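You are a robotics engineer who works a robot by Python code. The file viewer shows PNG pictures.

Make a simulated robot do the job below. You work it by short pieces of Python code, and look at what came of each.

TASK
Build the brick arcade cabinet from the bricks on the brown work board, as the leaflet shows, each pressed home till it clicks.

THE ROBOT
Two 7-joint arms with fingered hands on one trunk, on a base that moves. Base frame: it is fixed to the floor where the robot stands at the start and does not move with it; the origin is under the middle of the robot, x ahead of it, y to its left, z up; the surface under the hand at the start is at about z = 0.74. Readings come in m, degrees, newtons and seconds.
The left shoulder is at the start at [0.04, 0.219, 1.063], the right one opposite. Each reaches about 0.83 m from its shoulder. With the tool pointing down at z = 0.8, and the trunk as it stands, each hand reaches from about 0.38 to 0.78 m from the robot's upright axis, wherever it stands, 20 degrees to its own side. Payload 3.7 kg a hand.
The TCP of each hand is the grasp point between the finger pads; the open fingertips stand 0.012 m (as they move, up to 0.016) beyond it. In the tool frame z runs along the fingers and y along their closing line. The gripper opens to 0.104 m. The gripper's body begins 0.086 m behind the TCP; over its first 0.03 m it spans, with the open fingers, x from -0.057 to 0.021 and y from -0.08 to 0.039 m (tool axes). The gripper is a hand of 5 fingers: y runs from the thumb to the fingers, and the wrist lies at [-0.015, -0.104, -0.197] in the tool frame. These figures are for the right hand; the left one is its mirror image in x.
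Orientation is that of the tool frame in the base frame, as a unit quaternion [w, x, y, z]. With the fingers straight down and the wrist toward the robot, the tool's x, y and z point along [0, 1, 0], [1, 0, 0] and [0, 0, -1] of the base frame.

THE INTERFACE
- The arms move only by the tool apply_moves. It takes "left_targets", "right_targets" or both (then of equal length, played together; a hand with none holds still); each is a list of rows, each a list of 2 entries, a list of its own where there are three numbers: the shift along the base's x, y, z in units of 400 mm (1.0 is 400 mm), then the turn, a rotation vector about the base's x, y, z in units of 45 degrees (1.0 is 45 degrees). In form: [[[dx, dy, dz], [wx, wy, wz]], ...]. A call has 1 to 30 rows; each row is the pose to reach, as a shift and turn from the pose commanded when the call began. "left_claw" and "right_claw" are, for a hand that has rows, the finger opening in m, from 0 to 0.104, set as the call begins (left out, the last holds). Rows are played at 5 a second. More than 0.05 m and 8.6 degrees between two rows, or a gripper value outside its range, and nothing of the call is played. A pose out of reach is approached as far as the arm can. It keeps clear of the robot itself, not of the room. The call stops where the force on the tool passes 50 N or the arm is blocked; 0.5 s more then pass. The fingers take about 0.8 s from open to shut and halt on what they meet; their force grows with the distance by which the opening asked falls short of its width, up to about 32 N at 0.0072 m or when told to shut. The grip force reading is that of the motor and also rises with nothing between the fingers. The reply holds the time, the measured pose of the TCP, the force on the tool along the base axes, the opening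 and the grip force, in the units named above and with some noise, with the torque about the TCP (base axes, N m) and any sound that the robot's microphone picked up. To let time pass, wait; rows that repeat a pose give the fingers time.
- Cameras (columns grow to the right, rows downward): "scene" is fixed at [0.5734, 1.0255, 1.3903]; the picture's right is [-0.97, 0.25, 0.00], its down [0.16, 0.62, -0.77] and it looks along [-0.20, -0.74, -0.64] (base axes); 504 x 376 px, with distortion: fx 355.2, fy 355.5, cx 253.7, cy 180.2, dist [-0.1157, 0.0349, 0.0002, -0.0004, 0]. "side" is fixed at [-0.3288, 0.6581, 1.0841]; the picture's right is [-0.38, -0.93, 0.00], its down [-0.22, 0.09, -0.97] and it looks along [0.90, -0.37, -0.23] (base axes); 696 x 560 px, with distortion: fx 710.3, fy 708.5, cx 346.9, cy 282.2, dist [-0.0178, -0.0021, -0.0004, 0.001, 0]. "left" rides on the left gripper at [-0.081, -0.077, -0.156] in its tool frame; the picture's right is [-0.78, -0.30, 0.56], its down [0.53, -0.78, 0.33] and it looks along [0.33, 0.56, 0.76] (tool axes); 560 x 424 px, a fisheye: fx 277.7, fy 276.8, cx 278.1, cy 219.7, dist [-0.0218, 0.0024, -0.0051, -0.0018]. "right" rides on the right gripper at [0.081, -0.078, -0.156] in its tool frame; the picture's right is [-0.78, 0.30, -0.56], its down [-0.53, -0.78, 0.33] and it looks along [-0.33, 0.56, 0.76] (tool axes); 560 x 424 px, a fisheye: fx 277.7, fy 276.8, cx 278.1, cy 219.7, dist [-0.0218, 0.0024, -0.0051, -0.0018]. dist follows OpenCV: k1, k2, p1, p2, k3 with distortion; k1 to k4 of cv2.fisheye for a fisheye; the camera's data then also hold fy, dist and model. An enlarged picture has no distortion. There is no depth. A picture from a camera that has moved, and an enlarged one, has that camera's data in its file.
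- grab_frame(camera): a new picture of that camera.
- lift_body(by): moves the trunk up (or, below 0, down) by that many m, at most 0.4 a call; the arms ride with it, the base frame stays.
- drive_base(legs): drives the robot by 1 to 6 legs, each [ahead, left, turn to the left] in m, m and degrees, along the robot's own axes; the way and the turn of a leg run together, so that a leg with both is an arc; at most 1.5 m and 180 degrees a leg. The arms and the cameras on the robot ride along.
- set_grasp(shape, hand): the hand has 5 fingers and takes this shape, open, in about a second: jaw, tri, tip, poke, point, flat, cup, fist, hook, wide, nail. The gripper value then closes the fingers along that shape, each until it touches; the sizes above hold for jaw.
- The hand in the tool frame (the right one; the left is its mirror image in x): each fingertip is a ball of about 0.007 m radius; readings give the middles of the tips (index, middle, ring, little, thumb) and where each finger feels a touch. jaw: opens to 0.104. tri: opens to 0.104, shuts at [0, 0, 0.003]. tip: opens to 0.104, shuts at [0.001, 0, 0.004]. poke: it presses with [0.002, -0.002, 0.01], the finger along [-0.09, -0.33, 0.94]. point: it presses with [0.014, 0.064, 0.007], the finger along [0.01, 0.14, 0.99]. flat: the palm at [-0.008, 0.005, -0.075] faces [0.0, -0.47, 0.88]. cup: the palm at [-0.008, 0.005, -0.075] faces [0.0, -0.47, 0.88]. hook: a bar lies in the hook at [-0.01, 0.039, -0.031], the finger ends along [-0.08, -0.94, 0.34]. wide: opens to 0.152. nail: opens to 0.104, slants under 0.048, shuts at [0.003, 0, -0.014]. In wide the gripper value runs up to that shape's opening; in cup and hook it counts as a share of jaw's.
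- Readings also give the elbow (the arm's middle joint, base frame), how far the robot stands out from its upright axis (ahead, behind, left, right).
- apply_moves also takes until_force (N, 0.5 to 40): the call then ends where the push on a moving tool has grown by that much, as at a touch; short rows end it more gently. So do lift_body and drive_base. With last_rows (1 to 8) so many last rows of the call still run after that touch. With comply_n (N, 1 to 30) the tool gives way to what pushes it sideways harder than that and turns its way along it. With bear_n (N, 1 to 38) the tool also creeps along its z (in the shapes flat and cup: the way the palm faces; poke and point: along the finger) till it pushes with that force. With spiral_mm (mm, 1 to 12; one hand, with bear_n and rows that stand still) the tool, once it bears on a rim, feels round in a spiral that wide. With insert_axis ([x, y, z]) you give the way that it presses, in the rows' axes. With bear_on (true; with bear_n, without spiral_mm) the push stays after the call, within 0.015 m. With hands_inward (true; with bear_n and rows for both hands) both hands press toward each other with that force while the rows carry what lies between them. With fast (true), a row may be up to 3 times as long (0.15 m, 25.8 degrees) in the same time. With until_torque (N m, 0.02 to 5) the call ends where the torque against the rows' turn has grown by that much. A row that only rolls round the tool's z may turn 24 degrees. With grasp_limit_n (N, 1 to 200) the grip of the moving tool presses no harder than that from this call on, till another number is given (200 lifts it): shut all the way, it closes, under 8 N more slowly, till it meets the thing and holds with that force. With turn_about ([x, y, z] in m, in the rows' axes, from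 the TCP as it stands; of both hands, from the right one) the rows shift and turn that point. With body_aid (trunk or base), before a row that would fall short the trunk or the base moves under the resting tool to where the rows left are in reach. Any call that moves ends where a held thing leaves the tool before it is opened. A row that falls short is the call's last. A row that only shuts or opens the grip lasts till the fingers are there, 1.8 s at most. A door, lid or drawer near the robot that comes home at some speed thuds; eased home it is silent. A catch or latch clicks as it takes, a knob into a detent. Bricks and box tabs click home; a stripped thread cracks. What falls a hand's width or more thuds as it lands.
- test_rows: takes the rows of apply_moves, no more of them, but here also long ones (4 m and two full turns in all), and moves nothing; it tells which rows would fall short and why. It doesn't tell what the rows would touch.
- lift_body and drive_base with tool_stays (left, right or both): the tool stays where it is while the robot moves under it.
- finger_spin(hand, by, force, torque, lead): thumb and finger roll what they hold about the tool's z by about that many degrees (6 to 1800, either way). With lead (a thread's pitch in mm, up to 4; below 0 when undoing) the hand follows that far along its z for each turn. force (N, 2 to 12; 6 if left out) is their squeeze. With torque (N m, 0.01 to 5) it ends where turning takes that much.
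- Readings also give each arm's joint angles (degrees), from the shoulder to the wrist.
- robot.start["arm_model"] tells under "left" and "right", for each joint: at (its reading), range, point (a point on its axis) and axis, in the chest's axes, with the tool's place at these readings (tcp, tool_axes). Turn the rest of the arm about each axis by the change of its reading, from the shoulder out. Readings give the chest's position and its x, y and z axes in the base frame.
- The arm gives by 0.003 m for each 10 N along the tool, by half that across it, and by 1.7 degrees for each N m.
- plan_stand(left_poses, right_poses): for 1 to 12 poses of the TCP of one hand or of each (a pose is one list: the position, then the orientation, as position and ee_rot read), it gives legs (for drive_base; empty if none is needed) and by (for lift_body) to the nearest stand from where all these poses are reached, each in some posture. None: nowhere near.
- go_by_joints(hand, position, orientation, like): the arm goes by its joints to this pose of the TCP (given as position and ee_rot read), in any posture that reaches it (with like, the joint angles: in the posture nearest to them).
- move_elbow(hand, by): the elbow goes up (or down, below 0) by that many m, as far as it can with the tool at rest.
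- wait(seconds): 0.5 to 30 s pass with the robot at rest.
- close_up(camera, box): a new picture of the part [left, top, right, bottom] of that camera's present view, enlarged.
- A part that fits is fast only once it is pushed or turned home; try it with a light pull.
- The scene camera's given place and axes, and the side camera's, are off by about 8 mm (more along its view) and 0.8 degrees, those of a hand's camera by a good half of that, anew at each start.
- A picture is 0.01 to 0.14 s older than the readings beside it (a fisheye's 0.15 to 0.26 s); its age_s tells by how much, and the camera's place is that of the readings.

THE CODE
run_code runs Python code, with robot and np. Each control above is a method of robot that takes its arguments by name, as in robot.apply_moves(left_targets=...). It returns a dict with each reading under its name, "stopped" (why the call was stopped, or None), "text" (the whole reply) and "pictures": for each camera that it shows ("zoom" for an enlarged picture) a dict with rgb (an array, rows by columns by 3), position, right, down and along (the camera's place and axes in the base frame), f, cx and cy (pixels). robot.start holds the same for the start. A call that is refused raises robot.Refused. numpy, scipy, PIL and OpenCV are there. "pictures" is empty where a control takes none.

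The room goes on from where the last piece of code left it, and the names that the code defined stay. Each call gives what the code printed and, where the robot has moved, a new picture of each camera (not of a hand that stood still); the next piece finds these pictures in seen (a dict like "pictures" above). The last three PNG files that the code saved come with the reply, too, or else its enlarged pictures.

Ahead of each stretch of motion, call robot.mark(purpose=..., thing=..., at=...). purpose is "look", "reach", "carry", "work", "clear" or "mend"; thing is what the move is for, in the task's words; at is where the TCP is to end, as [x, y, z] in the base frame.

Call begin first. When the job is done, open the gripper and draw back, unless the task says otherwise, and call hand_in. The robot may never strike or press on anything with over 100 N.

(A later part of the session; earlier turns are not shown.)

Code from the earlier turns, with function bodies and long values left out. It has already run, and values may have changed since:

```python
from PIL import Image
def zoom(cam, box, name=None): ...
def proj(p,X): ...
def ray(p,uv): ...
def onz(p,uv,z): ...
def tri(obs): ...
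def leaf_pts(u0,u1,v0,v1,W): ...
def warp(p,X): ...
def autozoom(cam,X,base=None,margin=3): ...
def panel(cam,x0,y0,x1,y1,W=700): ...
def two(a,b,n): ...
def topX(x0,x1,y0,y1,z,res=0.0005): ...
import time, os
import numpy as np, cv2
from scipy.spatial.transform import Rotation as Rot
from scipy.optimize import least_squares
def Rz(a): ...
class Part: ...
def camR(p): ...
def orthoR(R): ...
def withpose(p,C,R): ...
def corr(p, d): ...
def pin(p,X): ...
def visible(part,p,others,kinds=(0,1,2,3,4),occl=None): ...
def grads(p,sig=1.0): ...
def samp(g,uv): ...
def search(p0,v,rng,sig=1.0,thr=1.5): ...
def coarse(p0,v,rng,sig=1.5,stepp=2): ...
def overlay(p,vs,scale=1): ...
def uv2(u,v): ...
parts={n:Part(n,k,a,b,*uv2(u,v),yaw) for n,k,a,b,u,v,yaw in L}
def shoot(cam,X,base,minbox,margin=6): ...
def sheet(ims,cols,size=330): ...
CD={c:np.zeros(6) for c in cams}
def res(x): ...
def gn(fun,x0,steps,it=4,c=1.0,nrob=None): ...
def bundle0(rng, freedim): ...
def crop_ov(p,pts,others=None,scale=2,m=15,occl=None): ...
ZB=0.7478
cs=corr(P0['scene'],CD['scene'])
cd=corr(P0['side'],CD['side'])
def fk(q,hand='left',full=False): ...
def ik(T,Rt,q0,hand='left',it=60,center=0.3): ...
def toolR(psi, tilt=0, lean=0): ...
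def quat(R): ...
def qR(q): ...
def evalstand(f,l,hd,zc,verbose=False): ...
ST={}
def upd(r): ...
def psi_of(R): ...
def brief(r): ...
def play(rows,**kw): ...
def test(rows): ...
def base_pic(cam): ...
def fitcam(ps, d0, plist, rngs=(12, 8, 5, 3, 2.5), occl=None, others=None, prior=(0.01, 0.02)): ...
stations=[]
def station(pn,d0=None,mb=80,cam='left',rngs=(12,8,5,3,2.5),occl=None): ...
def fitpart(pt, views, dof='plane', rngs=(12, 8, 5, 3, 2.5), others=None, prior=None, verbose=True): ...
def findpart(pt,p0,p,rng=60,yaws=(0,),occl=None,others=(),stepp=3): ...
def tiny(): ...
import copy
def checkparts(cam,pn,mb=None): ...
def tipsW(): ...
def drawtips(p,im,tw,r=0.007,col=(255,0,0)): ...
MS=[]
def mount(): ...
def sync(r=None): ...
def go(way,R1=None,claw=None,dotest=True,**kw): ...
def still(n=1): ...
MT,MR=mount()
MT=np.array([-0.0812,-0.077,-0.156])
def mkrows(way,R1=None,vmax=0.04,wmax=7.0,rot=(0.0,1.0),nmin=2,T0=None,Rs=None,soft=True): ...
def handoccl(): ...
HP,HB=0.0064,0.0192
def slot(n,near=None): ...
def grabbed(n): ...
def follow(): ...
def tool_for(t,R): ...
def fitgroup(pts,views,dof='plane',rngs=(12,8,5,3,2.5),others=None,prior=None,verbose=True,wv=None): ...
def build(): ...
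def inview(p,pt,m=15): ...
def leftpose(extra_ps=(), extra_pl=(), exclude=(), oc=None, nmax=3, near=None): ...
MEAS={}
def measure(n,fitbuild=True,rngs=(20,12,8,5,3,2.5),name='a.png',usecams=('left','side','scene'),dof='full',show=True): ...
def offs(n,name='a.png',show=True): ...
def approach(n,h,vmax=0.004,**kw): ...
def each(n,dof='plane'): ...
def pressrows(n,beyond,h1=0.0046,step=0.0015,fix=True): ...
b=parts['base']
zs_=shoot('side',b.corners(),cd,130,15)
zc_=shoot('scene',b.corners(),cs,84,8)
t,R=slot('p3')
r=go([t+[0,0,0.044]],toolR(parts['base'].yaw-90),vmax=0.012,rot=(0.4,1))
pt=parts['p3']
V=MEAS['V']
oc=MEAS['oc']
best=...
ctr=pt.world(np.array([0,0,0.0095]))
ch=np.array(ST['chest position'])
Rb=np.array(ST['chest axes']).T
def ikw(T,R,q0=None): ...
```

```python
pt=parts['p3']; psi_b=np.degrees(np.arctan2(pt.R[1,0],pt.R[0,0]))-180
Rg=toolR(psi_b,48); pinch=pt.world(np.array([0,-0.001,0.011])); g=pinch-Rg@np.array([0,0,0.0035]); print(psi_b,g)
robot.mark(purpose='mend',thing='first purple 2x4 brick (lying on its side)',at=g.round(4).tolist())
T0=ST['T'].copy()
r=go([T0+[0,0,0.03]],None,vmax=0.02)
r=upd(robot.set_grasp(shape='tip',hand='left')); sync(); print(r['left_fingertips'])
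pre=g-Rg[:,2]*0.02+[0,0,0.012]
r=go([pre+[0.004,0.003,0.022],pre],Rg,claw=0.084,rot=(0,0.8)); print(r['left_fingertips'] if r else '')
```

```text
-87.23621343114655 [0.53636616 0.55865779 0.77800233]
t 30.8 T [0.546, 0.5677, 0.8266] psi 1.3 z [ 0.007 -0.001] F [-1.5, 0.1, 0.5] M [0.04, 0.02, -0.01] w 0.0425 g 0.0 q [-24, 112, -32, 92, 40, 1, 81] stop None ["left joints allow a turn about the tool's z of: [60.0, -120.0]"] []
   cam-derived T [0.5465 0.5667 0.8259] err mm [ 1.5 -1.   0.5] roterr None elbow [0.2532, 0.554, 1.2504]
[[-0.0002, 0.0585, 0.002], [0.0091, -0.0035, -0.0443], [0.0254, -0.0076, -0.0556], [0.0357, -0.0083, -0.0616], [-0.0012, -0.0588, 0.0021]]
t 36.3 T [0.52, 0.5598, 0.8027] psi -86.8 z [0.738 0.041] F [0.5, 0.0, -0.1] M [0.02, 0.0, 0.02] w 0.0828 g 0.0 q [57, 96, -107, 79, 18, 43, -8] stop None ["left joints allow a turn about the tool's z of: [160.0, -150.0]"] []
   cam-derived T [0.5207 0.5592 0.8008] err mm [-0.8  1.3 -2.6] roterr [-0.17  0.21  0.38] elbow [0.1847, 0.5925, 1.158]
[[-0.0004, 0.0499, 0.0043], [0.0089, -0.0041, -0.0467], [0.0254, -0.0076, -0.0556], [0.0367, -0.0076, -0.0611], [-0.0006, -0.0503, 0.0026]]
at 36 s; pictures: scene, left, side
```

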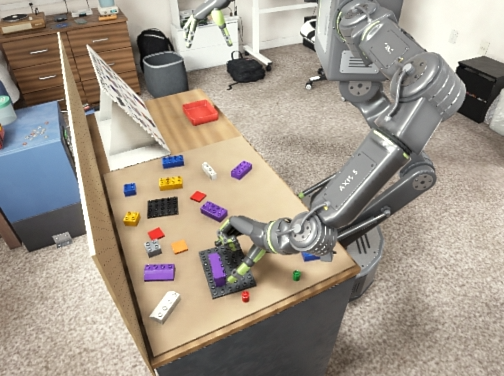

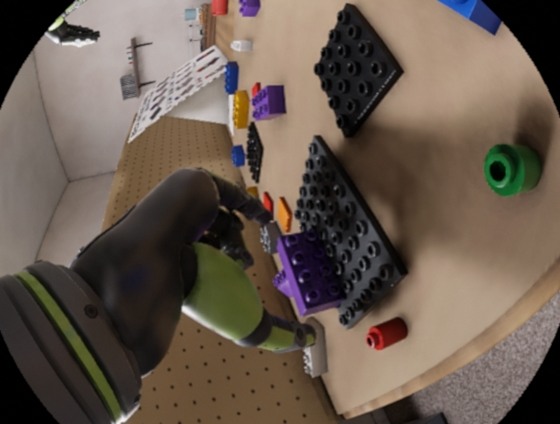

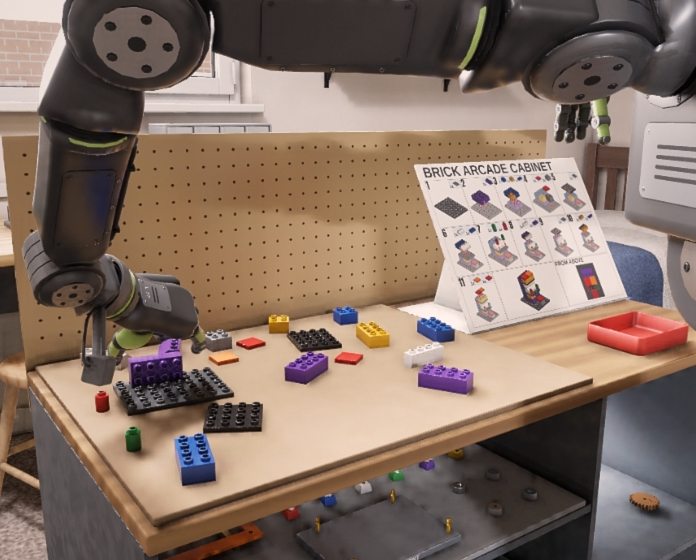

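```python
DL=np.array([0.5,-1.9,-0.8,-3.5,0.9,-6.0])/1000
def vis_shift(d,X):
    # where a point X of the picture-measured world lies in the robot's own frame
    p=ST['pic']; a=corr(p,d); b=corr(p,DL)
    return ((X-a['position'])@camR(a).T)@camR(b)+b['position']
oc=handoccl(); b_=corr(ST['pic'],DL)
zb=shoot('left',parts['base'].corners(),b_,90,4); zl=shoot('left',pt.corners(),b_,80,10)
d=leftpose([zb,zl],[[parts['base']],[pt]],exclude=('p3',),oc=oc,nmax=2)
g2=vis_shift(d,g); print((g2-g)*1000)
r=go([g2],Rg,vmax=0.01)
r=play(still(2),left_claw=0.0,grasp_limit_n=10); sync(r); print(r['left_fingertips'])
oc=handoccl(); b_=corr(ST['pic'],DL)
zl=shoot('left',pt.corners(),b_,80,20); zc_=shoot('scene',pt.corners(),cs,84,10); zs_=shoot('side',pt.corners(),cd,116,10)
fitgroup([pt],[(zs_,corr(zs_,CD['side']),oc),(zc_,corr(zc_,CD['scene']),oc)],'full',prior=[0.004]*3+[0.1]*3)
Image.fromarray(sheet([zl['rgb'],overlay(zc_,[visible(pt,corr(zc_,CD['scene']),[],occl=oc)]),zs_['rgb']],3,500)).save('a.png')
```

```text
left corr [ 0.5 -1.7 -0.6 -2.5  0.7 -7. ] med 1.04 n 1024 ['rred', 'k44']
[-0.16212503  0.17097942  0.11701299]
t 37.6 T [0.5367, 0.5583, 0.7797] psi -87.3 z [0.745 0.034] F [-0.5, -0.2, 0.3] M [0.02, 0.0, 0.02] w 0.0828 g 0.1 q [56, 91, -109, 73, 22, 45, -11] stop None ["left joints allow a turn about the tool's z of: [160.0, -150.0]"] []
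   cam-derived T [0.5377 0.5591 0.7803] err mm [1.5 0.3 2.2] roterr [ 0.05 -0.3  -0.08] elbow [0.2073, 0.5908, 1.142]
t 39.3 T [0.5365, 0.5583, 0.7801] psi -87.3 z [0.745 0.034] F [0.0, -0.5, -0.4] M [0.0, -0.01, -0.05] w 0.0581 g 0.1 q [56, 91, -109, 73, 22, 45, -11] stop None ["left joints allow a turn about the tool's z of: [160.0, -150.0]"] [('left_mean force', [-0.23, -0.07, 0.5])]
[[0.0003, 0.0347, 0.005], [0.0089, -0.0041, -0.0467], [0.0254, -0.0076, -0.0556], [0.0367, -0.0083, -0.0613], [0.0004, -0.0381, 0.0029]]
p3 [0.5506 0.5609 0.7755] yaw 94.71 tilt [-57.   -4.6] fit [(243, 0.97), (73, 0.83)]
at 39 s; pictures: scene, left, side, a.png
```

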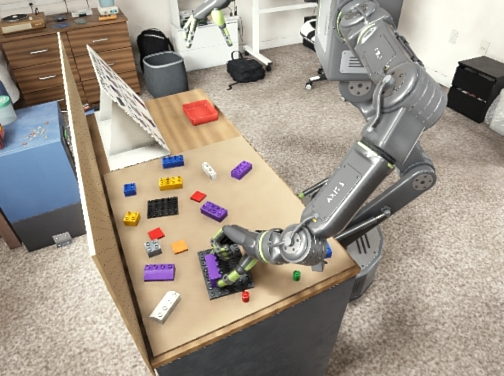

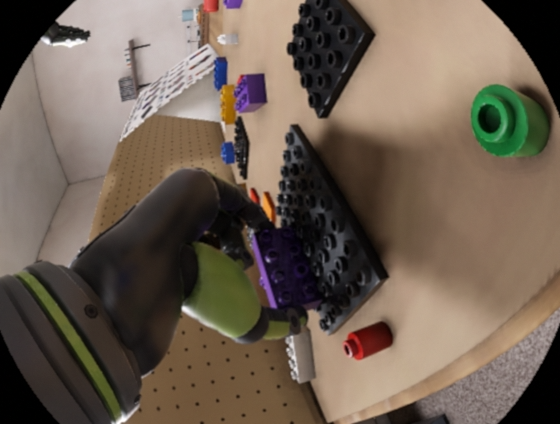

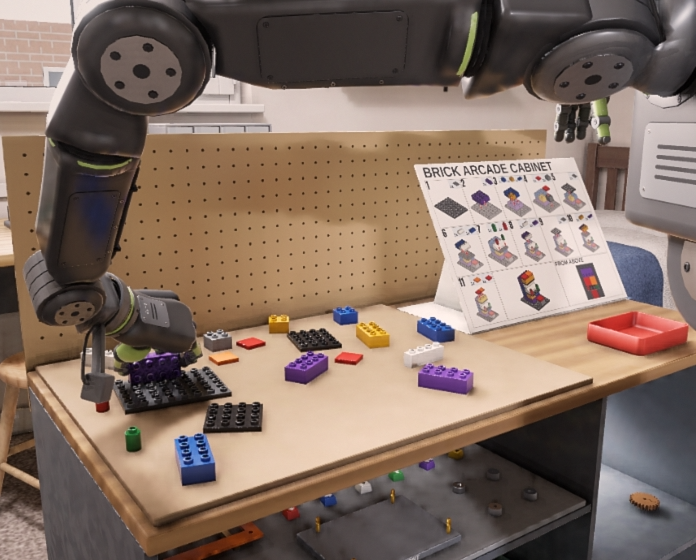

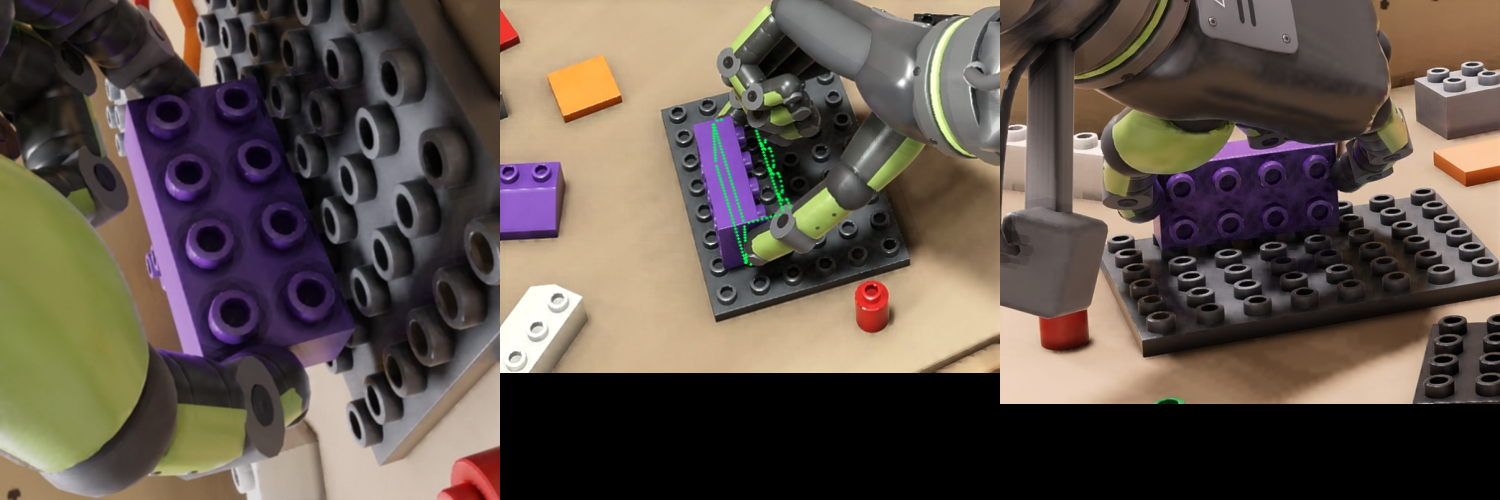

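```python
def multifit(pts,views,dof,starts,others,rngs=(20,12,8,5,3,2.5),prior=None):
    res=[]
    for dt,dy in starts:
        qs=copy.deepcopy(pts); c=qs[0].t.copy()
        for q in qs: q.t=c+Rz(np.radians(dy))@(q.t-c)+dt; q.R=Rz(np.radians(dy))@q.R
        fitgroup(qs,views,dof,rngs=rngs,others=list(others)+qs,verbose=False,prior=prior)
        res.append((score(qs,views,list(others)+qs),qs))
    res.sort(key=lambda z:-z[0]); print('scores',[round(z[0],2) for z in res[:6]])
    for a,b in zip(pts,res[0][1]): a.t,a.R=b.t,b.R
def score(qs,views,others):
    s=[]
    for p0,p,oc in views:
        gx,gy=grads(p0)
        for q in qs:
            v=visible(q,p,others,kinds=(0,1,4),occl=oc)
            if len(v['uv']): s.append(np.sqrt(np.linalg.norm(samp(gx,v['uv'])*v['n'][:,0:1]+samp(gy,v['uv'])*v['n'][:,1:2],axis=1)))
    return np.concatenate(s).mean()
b=parts['base']
pt.R=Rz(np.radians(2))@np.array([[0,0,-1],[1,0,0],[0,-1,0.]]); pt.t=np.array([0.56,0.56,0.7748])
zs_=shoot('side',b.corners(),cd,130,15); zc_=shoot('scene',b.corners(),cs,84,8)
VV=[(zs_,corr(zs_,CD['side']),oc),(zc_,corr(zc_,CD['scene']),oc)]
print(findpart(b,zc_,corr(zc_,CD['scene']),40,yaws=range(-6,7,2),occl=oc,others=[pt]))
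fitgroup([b],VV,'plane')
multifit([pt],VV+[(zl,corr(zl,DL),oc)],'full',[(np.array([dx,dy,0]),0) for dx in(-0.006,0,0.006) for dy in(-0.003,0.003)],[b],prior=[0.004]*3+[0.1]*3)
print(pt.t,pt.R.round(3)); print('tips in brick frame',((tipsW()[[0,4]]-pt.t)@pt.R).round(4))
Image.fromarray(sheet([overlay(z,[visible(q,zz,[b,pt],occl=oc) for q in(b,pt)]) for z,zz,_ in VV+[(zl,corr(zl,DL),oc)]],3,560)).save('a.png')
```

```text
(np.float64(2.910834315973574), 2, array([11, -7]))
base [0.5245 0.5462 0.7478] yaw 94.27 tilt [0. 0.] fit [(1045, 0.87), (772, 0.6)]
scores [np.float64(3.12), np.float64(2.96), np.float64(2.93), np.float64(2.92), np.float64(2.72), np.float64(2.64)]
[0.56042544 0.56022783 0.77575046] [[-0.043 -0.011 -0.999]
 [ 0.999 -0.001 -0.043]
 [-0.    -1.     0.011]]
tips in brick frame [[-0.0348 -0.0017  0.0189]
 [ 0.038  -0.0032  0.0207]]
at 39 s; pictures: a.png
```

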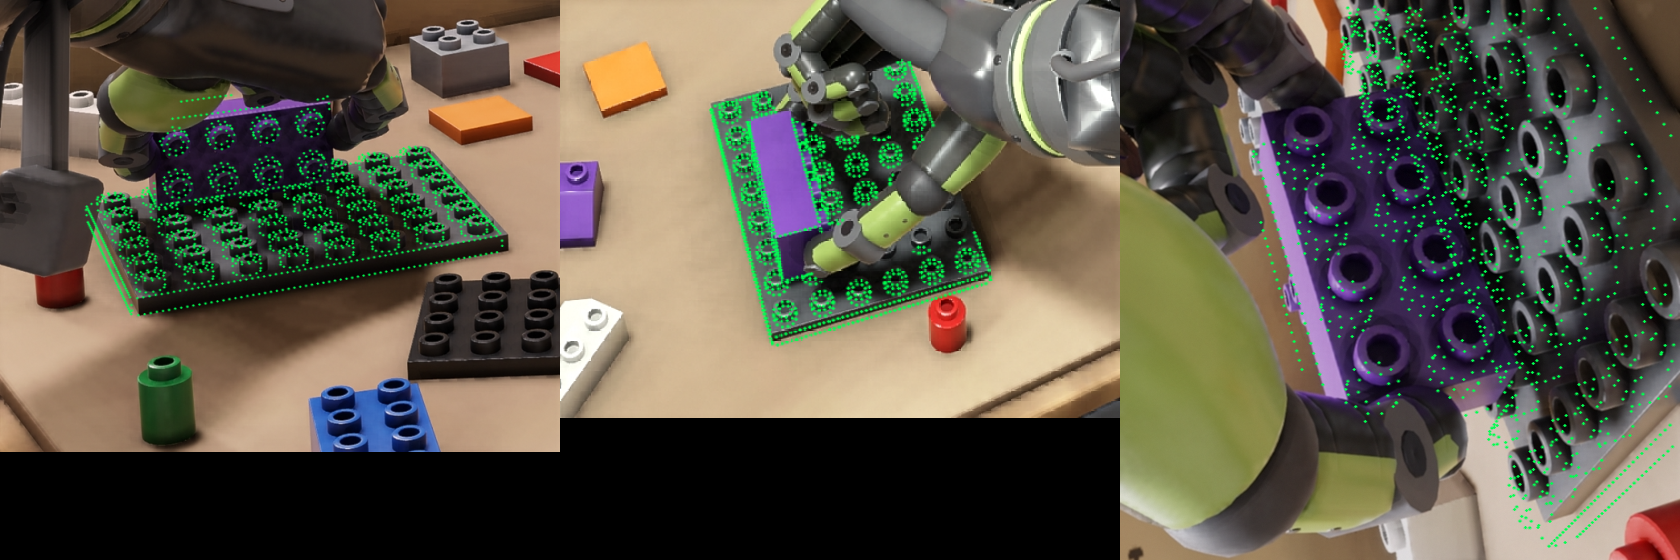

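```python
src9=r'''
def widefit(pts,views,span,others=None,n=2500,seed=0,verbose=True):
    # cross-entropy search; span: half ranges (x,y,z in m, turns in deg)
    others=list(parts.values()) if others is None else others
    rs=np.random.RandomState(seed); span=np.array(span,float); span[3:]=np.radians(span[3:])
    c=pts[0].world(np.array([0,0,pts[0].h()/2])); S=[]
    for p0,p,oc in views:
        vs=[(q,visible(q,p,others,kinds=(0,1,4),occl=oc)) for q in pts]
        X=np.vstack([q.world(v['P']) for q,v in vs]); N=np.vstack([v['n'] for q,v in vs]); K=np.concatenate([v['K'] for q,v in vs])
        if len(X)<10: continue
        w=np.where(K==1,0.4,1.0); sel=rs.choice(len(X),min(len(X),220),replace=False,p=w/w.sum())
        S.append((p0,p,X[sel]-c,N[sel]))
    def sc(x,mm):
        Rm=Rot.from_rotvec(x[:,3:]).as_matrix(); tot=0
        for p0,p,X,N in S:
            sig=float(np.clip(round(mm*1e-3*p['f']/((c-p['position'])@p['along'])*2)/2,1,5))
            gx,gy=grads(p0,sig); uv=pin(p,np.einsum('nij,kj->nki',Rm,X)+c+x[:,None,:3])
            tot=tot+np.sqrt(np.linalg.norm(samp(gx,uv)*N[None,:,0:1]+samp(gy,uv)*N[None,:,1:2],axis=2)*sig).mean(1)
        return tot/len(S)
    x=rs.uniform(-1,1,(n,6))*span; sd=span*0.5*(n**(-1/max((span>0).sum(),1)))*3
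    for it,mm in enumerate((0.7,0.7,0.5,0.5,0.35,0.35,0.2,0.2,0.2)):
        s=sc(x,mm); k=max(6,60>>(it//2)); top=x[np.argsort(-s)[:k]]; best=top[0].copy(); bs=s.max()
        x=np.vstack([top,top[rs.randint(0,k,900)]+rs.randn(900,6)*sd]); sd=sd*0.65
    dR=Rot.from_rotvec(best[3:]).as_matrix()
    for q in pts: q.t=c+dR@(q.t-c)+best[:3]; q.R=dR@q.R
    if verbose: print('wide',pts[0].name,np.round(best[:3]*1000,1),np.round(np.degrees(best[3:]),1),'score %.2f'%bs)
    return bs
'''
open('wf.py','w').write(src9); exec(src9)
t0=time.time()
widefit([b],VV,[0.012,0.012,0,0,0,6]); fitgroup([b],VV,'plane',rngs=(3,2.5,2.5))
pt.R=Rz(np.radians(2))@np.array([[0,0,-1],[1,0,0],[0,-1,0.]]); pt.t=np.array([0.555,0.56,0.7748])
V3=VV+[(zl,corr(zl,DL),oc)]
widefit([pt],V3,[0.012,0.006,0.002,1,6,6],n=6000); fitgroup([pt],V3,'full',rngs=(4,3,2.5))
print(time.time()-t0)
print(pt.t,pt.R.round(3)); print('tips in brick frame',((tipsW()[[0,4]]-pt.t)@pt.R).round(4))
Image.fromarray(sheet([overlay(z,[visible(q,zz,[b,pt],occl=oc) for q in(b,pt)]) for z,zz,_ in V3],3,560)).save('a.png')
```

```text
wide base [-0.2 -2.   0. ] [0. 0. 0.] score 4.30
base [0.5244 0.5441 0.7478] yaw 94.33 tilt [0. 0.] fit [(1350, 0.4), (883, 0.34)]
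wide p3 [ 5.6 -0.5 -0.7] [ 0.2 -0.3  1. ] score 3.29
p3 [0.5605 0.5596 0.7742] yaw 92.65 tilt [-57.2  -2.7] fit [(299, 0.44), (177, 0.42), (129, 1.12)]
10.547311544418335
[0.5605499  0.55955622 0.77422385] [[-0.046  0.008 -0.999]
 [ 0.999  0.    -0.046]
 [ 0.    -1.    -0.008]]
tips in brick frame [[-0.0341 -0.0035  0.019 ]
 [ 0.0387 -0.0051  0.0206]]
at 39 s; pictures: a.png
```

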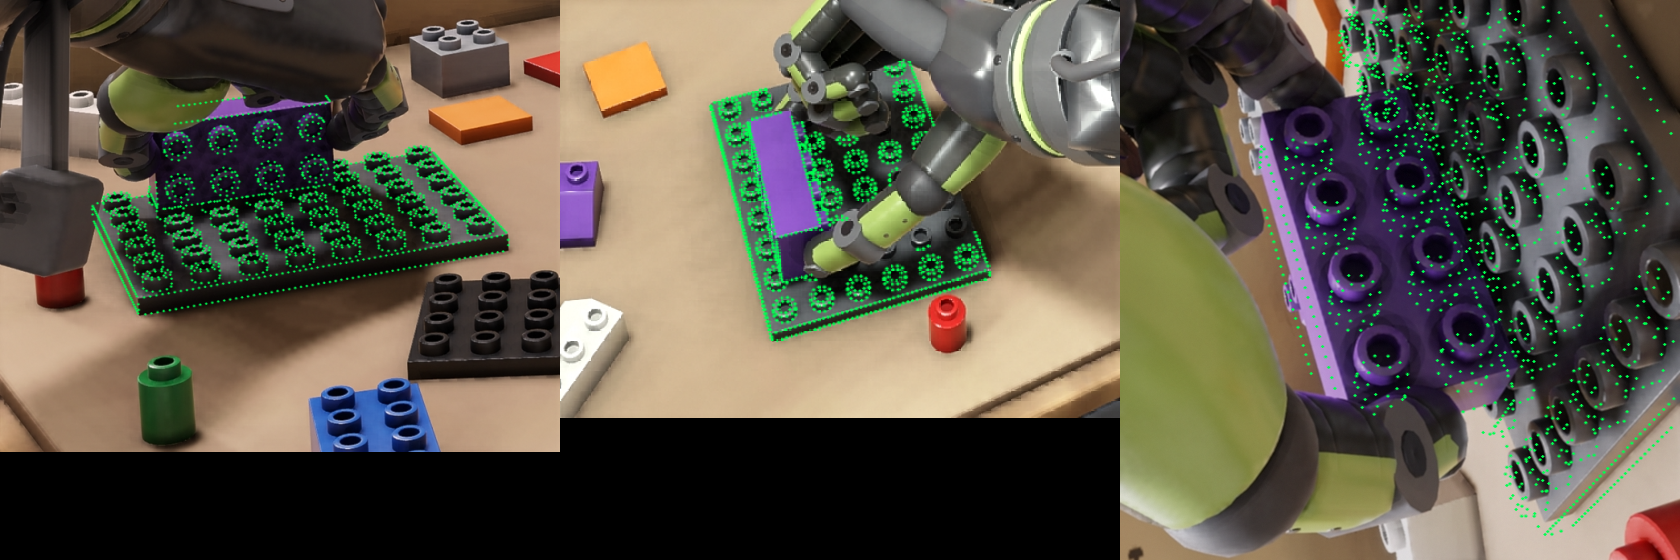

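```python
src10=r'''
def widecam(ps,pl,d0,oc,span=(0.005,0.005,0.005)):
    # wide search for a shift of the camera, by shifting copies of the parts
    allp=[]; 
    for l in pl:
        for q in l:
            if q not in allp: allp.append(q)
    qs=copy.deepcopy(allp); t0=qs[0].t.copy()
    oth=qs+[o for o in parts.values() if o not in allp]
    widefit(qs,[(p,corr(p,d0),oc) for p in ps],list(span)+[0,0,0],others=oth,verbose=False)
    d=d0.copy(); d[:3]-=orthoR(camR(ps[0]))@(qs[0].t-t0); return d
def addstation(d):
    stations.append(dict(cam='left',rep={k:ST['pic'][k] for k in('position','right','down','along')},d=d.copy(),T=ST['T'].copy(),R=ST['R'].copy(),q=ST['left_joint angles']))
'''
open('wc.py','w').write(src10); exec(src10)
b_=corr(ST['pic'],DL)
tg=[b,pt,parts['k44'],parts['rgreen'],parts['rred'],parts['p1']]
ps=[shoot('left',q.corners(),b_,70,12) for q in tg]; pl=[[q] for q in tg]
d=widecam(ps,pl,DL,oc); print(d*1000)
d,med,n=fitcam(ps,d,pl,(8,5,3,2.5,2.5),occl=oc); print(np.round(d*1000,1),med,n)
addstation(d)
print('world shift of camera', (d-DL)[:3]@camR(ST['pic'])*1000)
Image.fromarray(sheet([overlay(z,[visible(q,corr(z,d),parts.values(),occl=oc)]) for z,q in zip(ps,tg)][:4],4,400)).save('a.png')
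for s_ in stations: print(np.round(s_['d']*1000,1),s_['T'].round(3))
```

```text
[-0.02998235  0.80916718 -0.97786513 -3.5         0.9        -6.        ]
[ 0.1  0.9 -1.4 -3.3 -0.5 -2.5] 0.8139146232917631 2287
world shift of camera [1.12528738 2.414783   1.04668579]
[ 0.6 -2.2 -1.3 -3.3  0.6 -5.9] [0.394 0.472 1.071]
[-0.4 -1.5 -2.1 -3.5  0.5 -6.4] [0.527 0.441 1.158]
[ 0.1 -1.4 -0.4 -4.6  1.7 -5.6] [0.43  0.126 0.809]
[ 0.1  0.9 -1.4 -3.3 -0.5 -2.5] [0.538 0.559 0.781]
at 39 s; pictures: a.png
```

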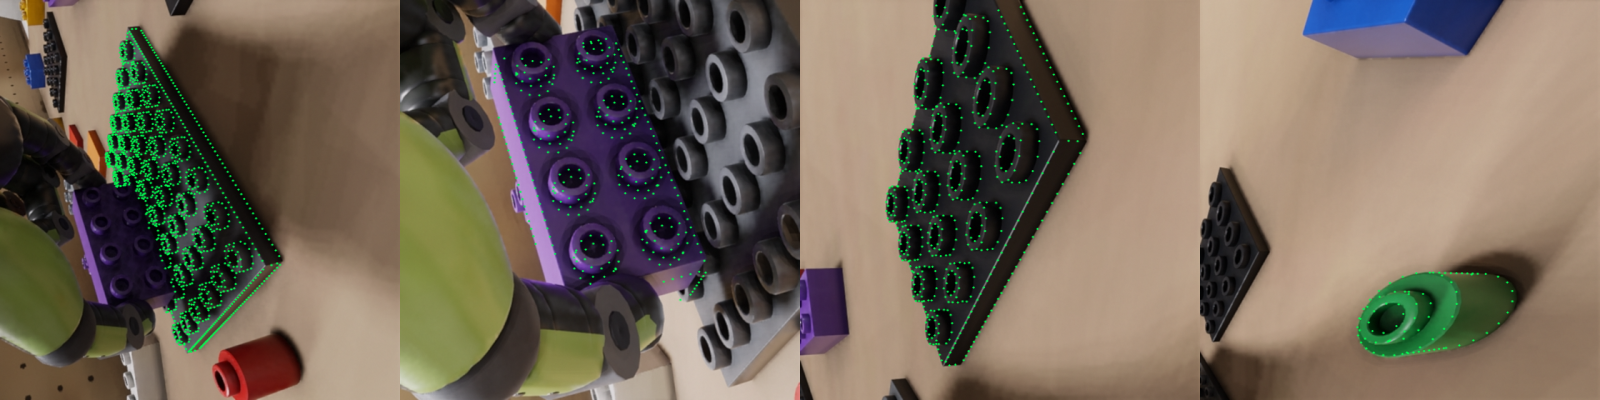

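```python
def handeye(sts,fitrot=True):
    def res(x):
        r=[]
        for s_ in sts:
            a=corr(s_['rep'],s_['d']); b=corr(s_['rep'],x[:6]); G=Rot.from_rotvec(x[9:12]).as_matrix(); c0=np.array([0.53,0.4,0.75])
            Cv=G@(b['position']-c0)+c0+x[6:9]; Rv=camR(b)@G.T
            # compare at the TCP, where the fits are well fixed
            pc=MR@(-MT); 
            r+=list((Cv+pc@Rv-(a['position']+pc@camR(a)))/0.0006)+list(Rot.from_matrix(Rv.T@camR(a)).as_rotvec()/0.0015)
        return np.r_[r,x[:3]/0.004,x[3:6]/0.008,x[6:9]/0.004,x[9:11]/0.0005,x[11]/0.005]
    o=least_squares(res,np.zeros(12),x_scale=0.001); print('mount',np.round(o.x[:6]*1000,1),'world',np.round(o.x[6:]*1000,1)); print(np.round(o.fun[:6*len(sts)].reshape(-1,6),1)); return o.x
x=handeye(stations)
```

```text
mount [ 1.3 -0.3 -1.4 -2.9  1.  -4.4] world [ 1.3  0.3  1.2  0.2 -0.1  1.2]
[[-0.9  0.9  0.3  0.4  0.2 -0.2]
 [ 0.3  0.  -1.2  0.5  0.1 -0.6]
 [ 0.2 -0.5  1.7  0.5 -1.  -0.3]
 [ 0.4 -0.4 -0.9 -0.4  1.4  1. ]]
at 39 s; pictures: none, as the robot has not moved
```

```python
HE=x.copy()
def sync(r=None):
    global DL
    p=r['pictures']['left'] if (r is not None and 'left' in r['pictures']) else base_pic('left')
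    Tm=np.array(ST['left_position']); Rm=qR(ST['left_ee_rot']); Rc=orthoR(camR(p)); C=np.array(p['position'])
    MS.append((Rm.T@(C-Tm),Rc@Rm)); c0=np.array([0.53,0.4,0.75]); G=Rot.from_rotvec(HE[9:12]).as_matrix()
    R=Rc.T@MR; T=C-R@MT
    ST['R']=G@R; ST['T']=G@(T-c0)+c0+HE[6:9]; ST['pic']=p
    DL=HE[:6]+np.r_[Rc@(G@(C-c0)+c0+HE[6:9]-C),Rc@HE[9:12]]
    return ST['T']
print(mount()[0],len(MS), np.degrees(Rot.from_matrix(mount()[1]@MR.T).as_rotvec()))
MT,MR=mount()
print(sync(),DL*1000)
pinch=pt.world(np.array([0,-0.001,0.0105])); g=pinch-Rg@np.array([0,0,0.0038]); print(g)
r=go([g],Rg,claw=0.078,vmax=0.005)
oc=handoccl()
zs_=shoot('side',b.corners(),cd,130,15); zc_=shoot('scene',b.corners(),cs,84,8)
VV=[(zs_,corr(zs_,CD['side']),oc),(zc_,corr(zc_,CD['scene']),oc)]
widefit([pt],VV,[0.008,0.005,0.001,1,4,8],n=4000); fitgroup([pt],VV,'full',rngs=(4,3,2.5))
print('tips in brick frame',((tipsW()[[0,4]]-pt.t)@pt.R).round(4))
Image.fromarray(sheet([drawtips(zz,overlay(z,[visible(pt,zz,[b,pt],occl=oc)]),tipsW()[[0,4]]) for z,zz,_ in VV],2,600)[:490]).save('a.png')
```

```text
[-0.08177053 -0.07731445 -0.15584961] 21 [-0.00386585  0.01656022 -0.05100625]
[0.53886125 0.55917088 0.78237299] [ 0.08656489  0.56345739 -0.9404507  -4.05823025  1.20167153 -4.48941866]
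[0.54723323 0.5589337  0.77768706]
t 40.3 T [0.5447, 0.5569, 0.7749] psi -87.3 z [0.745 0.034] F [0.2, -0.7, 0.0] M [-0.01, 0.02, -0.01] w 0.0773 g 0.0 q [56, 89, -109, 71, 23, 46, -11] stop None ["left joints allow a turn about the tool's z of: [160.0, -150.0]"] []
   cam-derived T [0.548  0.5586 0.7776] err mm [ 0.8 -0.4 -0.1] roterr [ 0.07 -0.39  0.09] elbow [0.2138, 0.5861, 1.136]
wide p3 [ 7.9  3.5 -0.3] [-0.1  0.5 -2.4] score 3.95
p3 [0.5684 0.5626 0.774 ] yaw 90.13 tilt [-57.3  -0.1] fit [(289, 0.41), (206, 0.37)]
tips in brick frame [[-0.0503 -0.0013  0.0149]
 [ 0.0431 -0.0021  0.0203]]
at 40 s; pictures: scene, left, side, a.png
```

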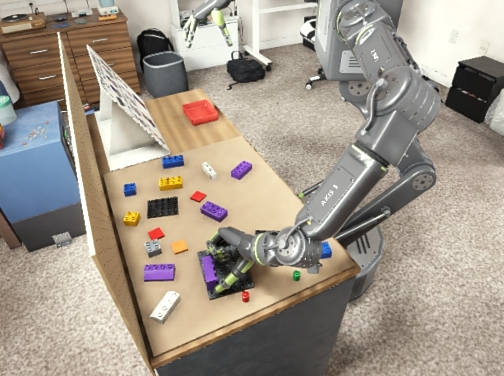

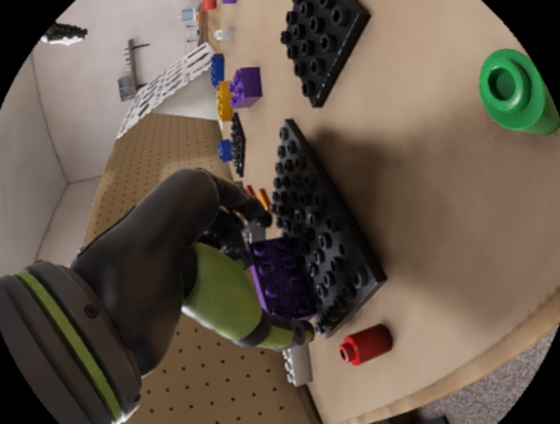

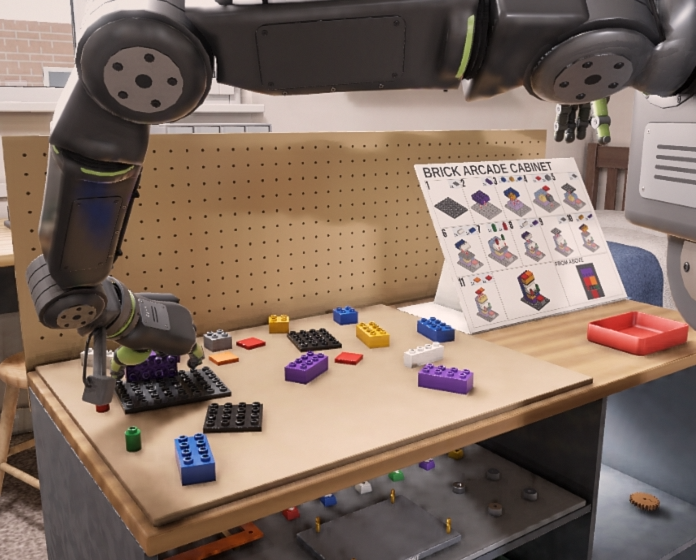

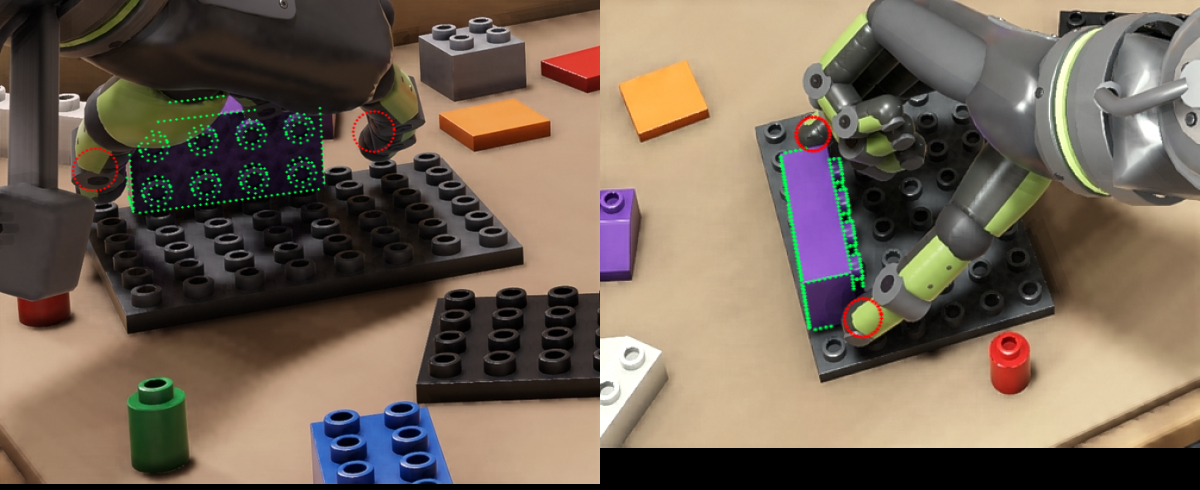

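```python
Rg=toolR(-89.8,47)
pinch=pt.world(np.array([0,-0.0085,0.0105])); g=pinch-Rg@np.array([0,0,0.0038]); print(g,ST['T'])
r=go([np.r_[ST['T'][:2]+[0.0005,0.002],g[2]-0.001],g],Rg,vmax=0.005)
oc=handoccl()
zs_=shoot('side',b.corners(),cd,130,15); zc_=shoot('scene',b.corners(),cs,84,8)
VV=[(zs_,corr(zs_,CD['side']),oc),(zc_,corr(zc_,CD['scene']),oc)]
widefit([pt],VV,[0.008,0.005,0.001,1,4,8],n=4000); fitgroup([pt],VV,'full',rngs=(4,3,2.5))
print('tips in brick frame',((tipsW()[[0,4]]-pt.t)@pt.R).round(4))
Image.fromarray(sheet([drawtips(zz,overlay(z,[visible(pt,zz,[b,pt],occl=oc)]),tipsW()[[0,4]]) for z,zz,_ in VV],2,600)[:490]).save('a.png')
```

```text
[0.55510372 0.56258937 0.78507078] [0.54804267 0.55855074 0.77757667]
t 41.4 T [0.5513, 0.5633, 0.7831] psi -89.9 z [ 0.726 -0.002] F [0.4, -0.1, -0.3] M [-0.01, 0.0, 0.0] w 0.0773 g 0.0 q [58, 88, -108, 66, 15, 49, -4] stop None ["left joints allow a turn about the tool's z of: [160.0, -150.0]"] []
   cam-derived T [0.555  0.5615 0.7843] err mm [-0.1 -1.1 -0.8] roterr [-0.1   0.49  0.05] elbow [0.2197, 0.5823, 1.1326]
wide p3 [-0.   0.  -0.1] [-0.   0.4  0.1] score 4.43
p3 [0.5683 0.5626 0.774 ] yaw 90.11 tilt [-57.3  -0.1] fit [(381, 0.33), (183, 0.44)]
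tips in brick frame [[-0.0476 -0.0079  0.01  ]
 [ 0.046  -0.0086  0.0112]]
at 41 s; pictures: scene, left, side, a.png
```

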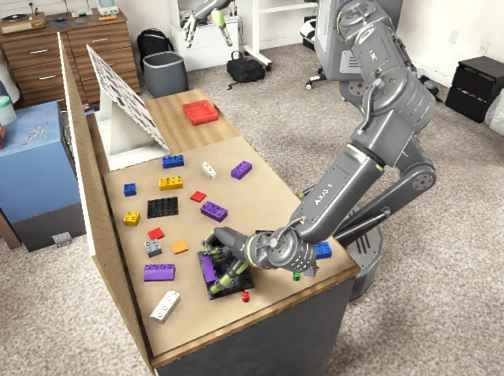

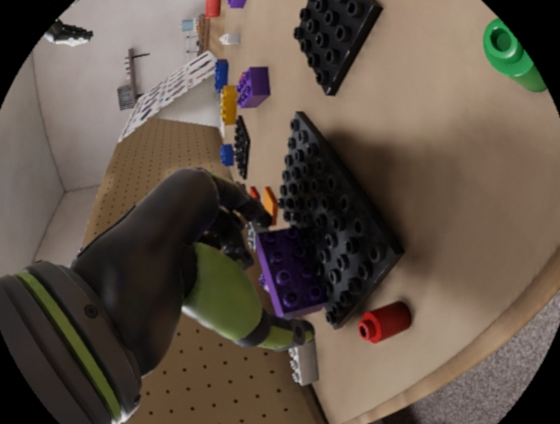

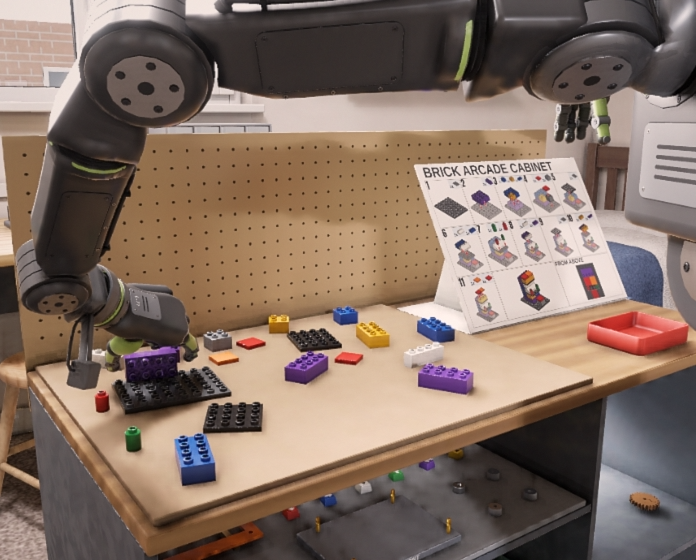

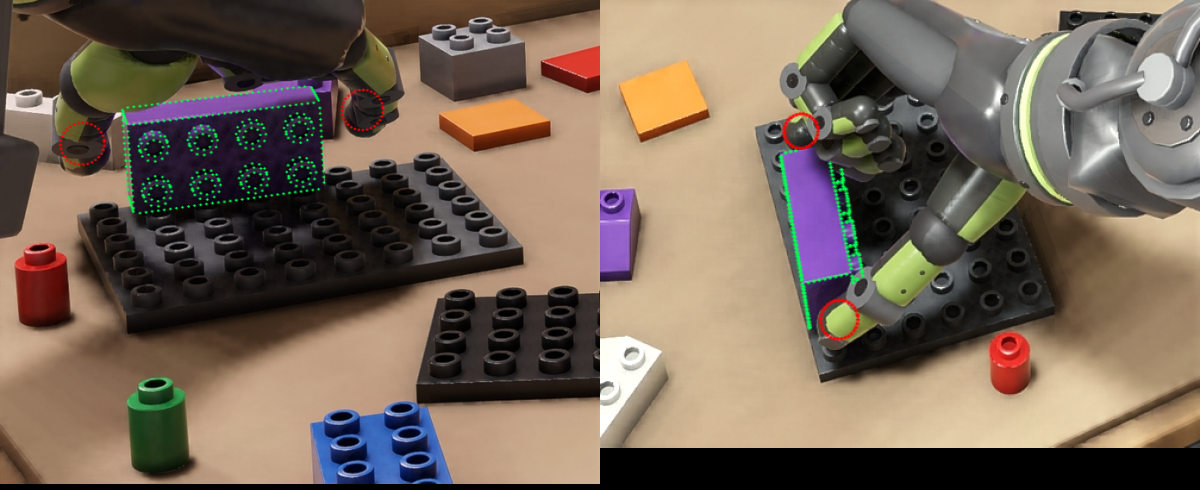

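```python
r=play(still(4),left_claw=0.0,grasp_limit_n=12); sync(r); print(r['left_fingertips'])
oc=handoccl()
zs_=shoot('side',b.corners(),cd,130,15); zc_=shoot('scene',b.corners(),cs,84,8)
VV=[(zs_,corr(zs_,CD['side']),oc),(zc_,corr(zc_,CD['scene']),oc)]
widefit([pt],VV,[0.006,0.005,0.002,3,6,8],n=4000); fitgroup([pt],VV,'full',rngs=(4,3,2.5))
print('tips in brick frame',((tipsW()[[0,4]]-pt.t)@pt.R).round(4))
if 'left_touch' in r: print('touch in brick frame',[((ST['T']+ST['R']@np.array(t_)-pt.t)@pt.R).round(4) for t_ in r['left_touch'] if t_ is not None])
Image.fromarray(sheet([drawtips(zz,overlay(z,[visible(pt,zz,[b,pt],occl=oc)]),tipsW()[[0,4]]) for z,zz,_ in VV],2,600)[:490]).save('a.png')
```

```text
t 43.3 T [0.5511, 0.5635, 0.7828] psi -89.7 z [0.724 0.001] F [0.4, -0.3, -0.9] M [-0.02, 0.02, -0.02] w 0.0485 g 0.1 q [57, 88, -108, 66, 15, 49, -4] stop None ["left joints allow a turn about the tool's z of: [160.0, -150.0]"] [('left_mean force', [-0.11, 0.04, 0.47])]
[[0.0006, 0.0276, 0.0039], [0.0089, -0.0041, -0.0467], [0.0254, -0.0076, -0.0556], [0.0364, -0.0084, -0.0605], [-0.0007, -0.0357, 0.0032]]
wide p3 [ 4.2  4.2 -0.9] [-0.6  2.8  4.3] score 3.22
p3 [0.5723 0.5675 0.7728] yaw 93.97 tilt [-57.1  -4. ] fit [(203, 0.92), (159, 0.69)]
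tips in brick frame [[-0.0323 -0.0085  0.0167]
 [ 0.0309 -0.0081  0.014 ]]
at 44 s; pictures: scene, left, side, a.png
```

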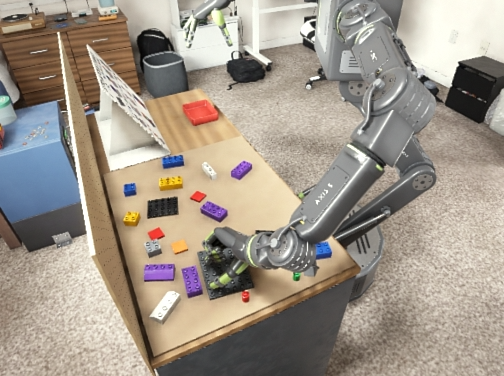

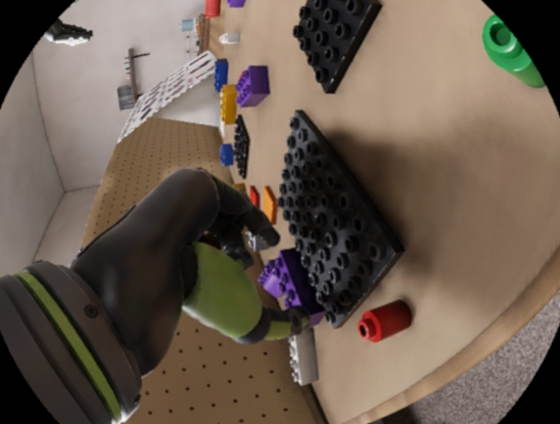

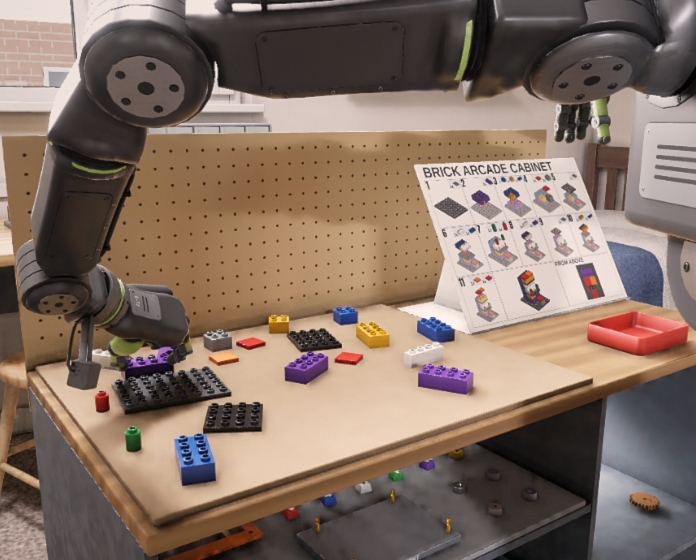

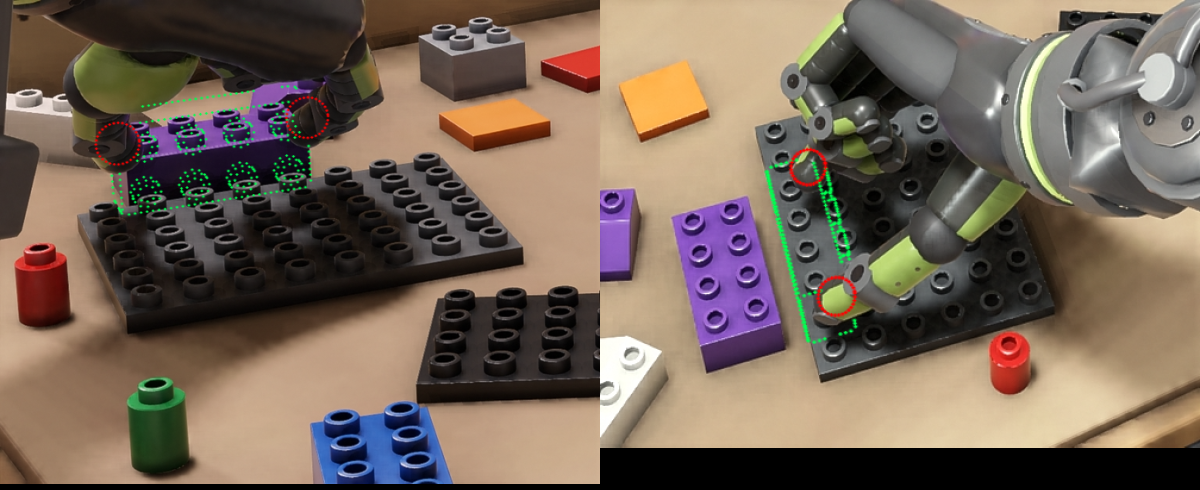

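```python
zc_=shoot('scene',np.vstack([b.corners(),b.corners()+[0.05,0,0]]),cs,84,8); zs_=shoot('side',b.corners()+[0.03,0,0],cd,130,15)
VV=[(zs_,corr(zs_,CD['side']),oc),(zc_,corr(zc_,CD['scene']),oc)]
pt.t=np.array([0.592,0.568,ZB]); pt.R=Rz(np.radians(90))
widefit([pt],VV,[0.015,0.012,0,0,0,10],n=5000); fitgroup([pt],VV,'plane',rngs=(4,3,2.5))
fitgroup([b],VV,'plane',rngs=(4,3,2.5))
checkparts('scene',['pslope','wslope','rred','orange'])
Image.fromarray(overlay(zc_,[visible(pt,VV[1][1],[b,pt],occl=oc)])).save('a.png')
Rg=toolR(pt.yaw-180,25); g=pt.world(np.array([0,0,0.0135]))-Rg@np.array([0,0,0.0038]); print(g,ikw(g,Rg))
robot.mark(purpose='mend',thing='first purple 2x4 brick (pick it up again)',at=g.round(4).tolist())
r=go([ST['T']+[0.005,0.002,0.012],g+[-0.010,0,0.030],g+[-0.006,0,0.022]],Rg,claw=0.08,vmax=0.012)
print(r['left_fingertips'])
```

```text
wide p3 [ 5.2 -4.6  0. ] [0.  0.  4.8] score 3.80
p3 [0.5974 0.5633 0.7478] yaw 94.93 tilt [0. 0.] fit [(157, 0.54), (382, 0.2)]
base [0.5249 0.5444 0.7478] yaw 94.32 tilt [0. 0.] fit [(1530, 0.39), (767, 0.39)]
pslope [-0.  -0.1] 0.1 med 0.21 | wslope [0.1 0.1] -0.0 med 0.21 | rred [0.1 0.3] 0.0 med 0.31 | orange [-0.2 -0. ] -0.0 med 0.21 | 
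[0.59575526 0.56316722 0.76474397] (np.float64(0.0), [37, 71, -56, 41, -39, 64, 45], [0.27, 0.55, 1.06], [0.52, 0.66, 0.95])
t 47.4 T [0.5864, 0.5641, 0.7875] psi -85.3 z [0.425 0.031] F [0.0, -0.2, -0.2] M [0.0, 0.02, 0.02] w 0.0786 g 0.0 q [70, 78, -109, 50, -14, 58, 38] stop None ["left joints allow a turn about the tool's z of: [210.0, -60.0]"] []
   cam-derived T [0.5902 0.5638 0.7881] err mm [0.4 0.6 1.4] roterr [-0.28 -0.24 -0.31] elbow [0.2745, 0.556, 1.1226]
[[0.0, 0.0468, 0.0043], [0.0089, -0.0041, -0.0467], [0.0254, -0.0076, -0.0556], [0.0366, -0.0083, -0.0613], [0.0, -0.0489, 0.0029]]
at 47 s; pictures: scene, left, side, a.png
```

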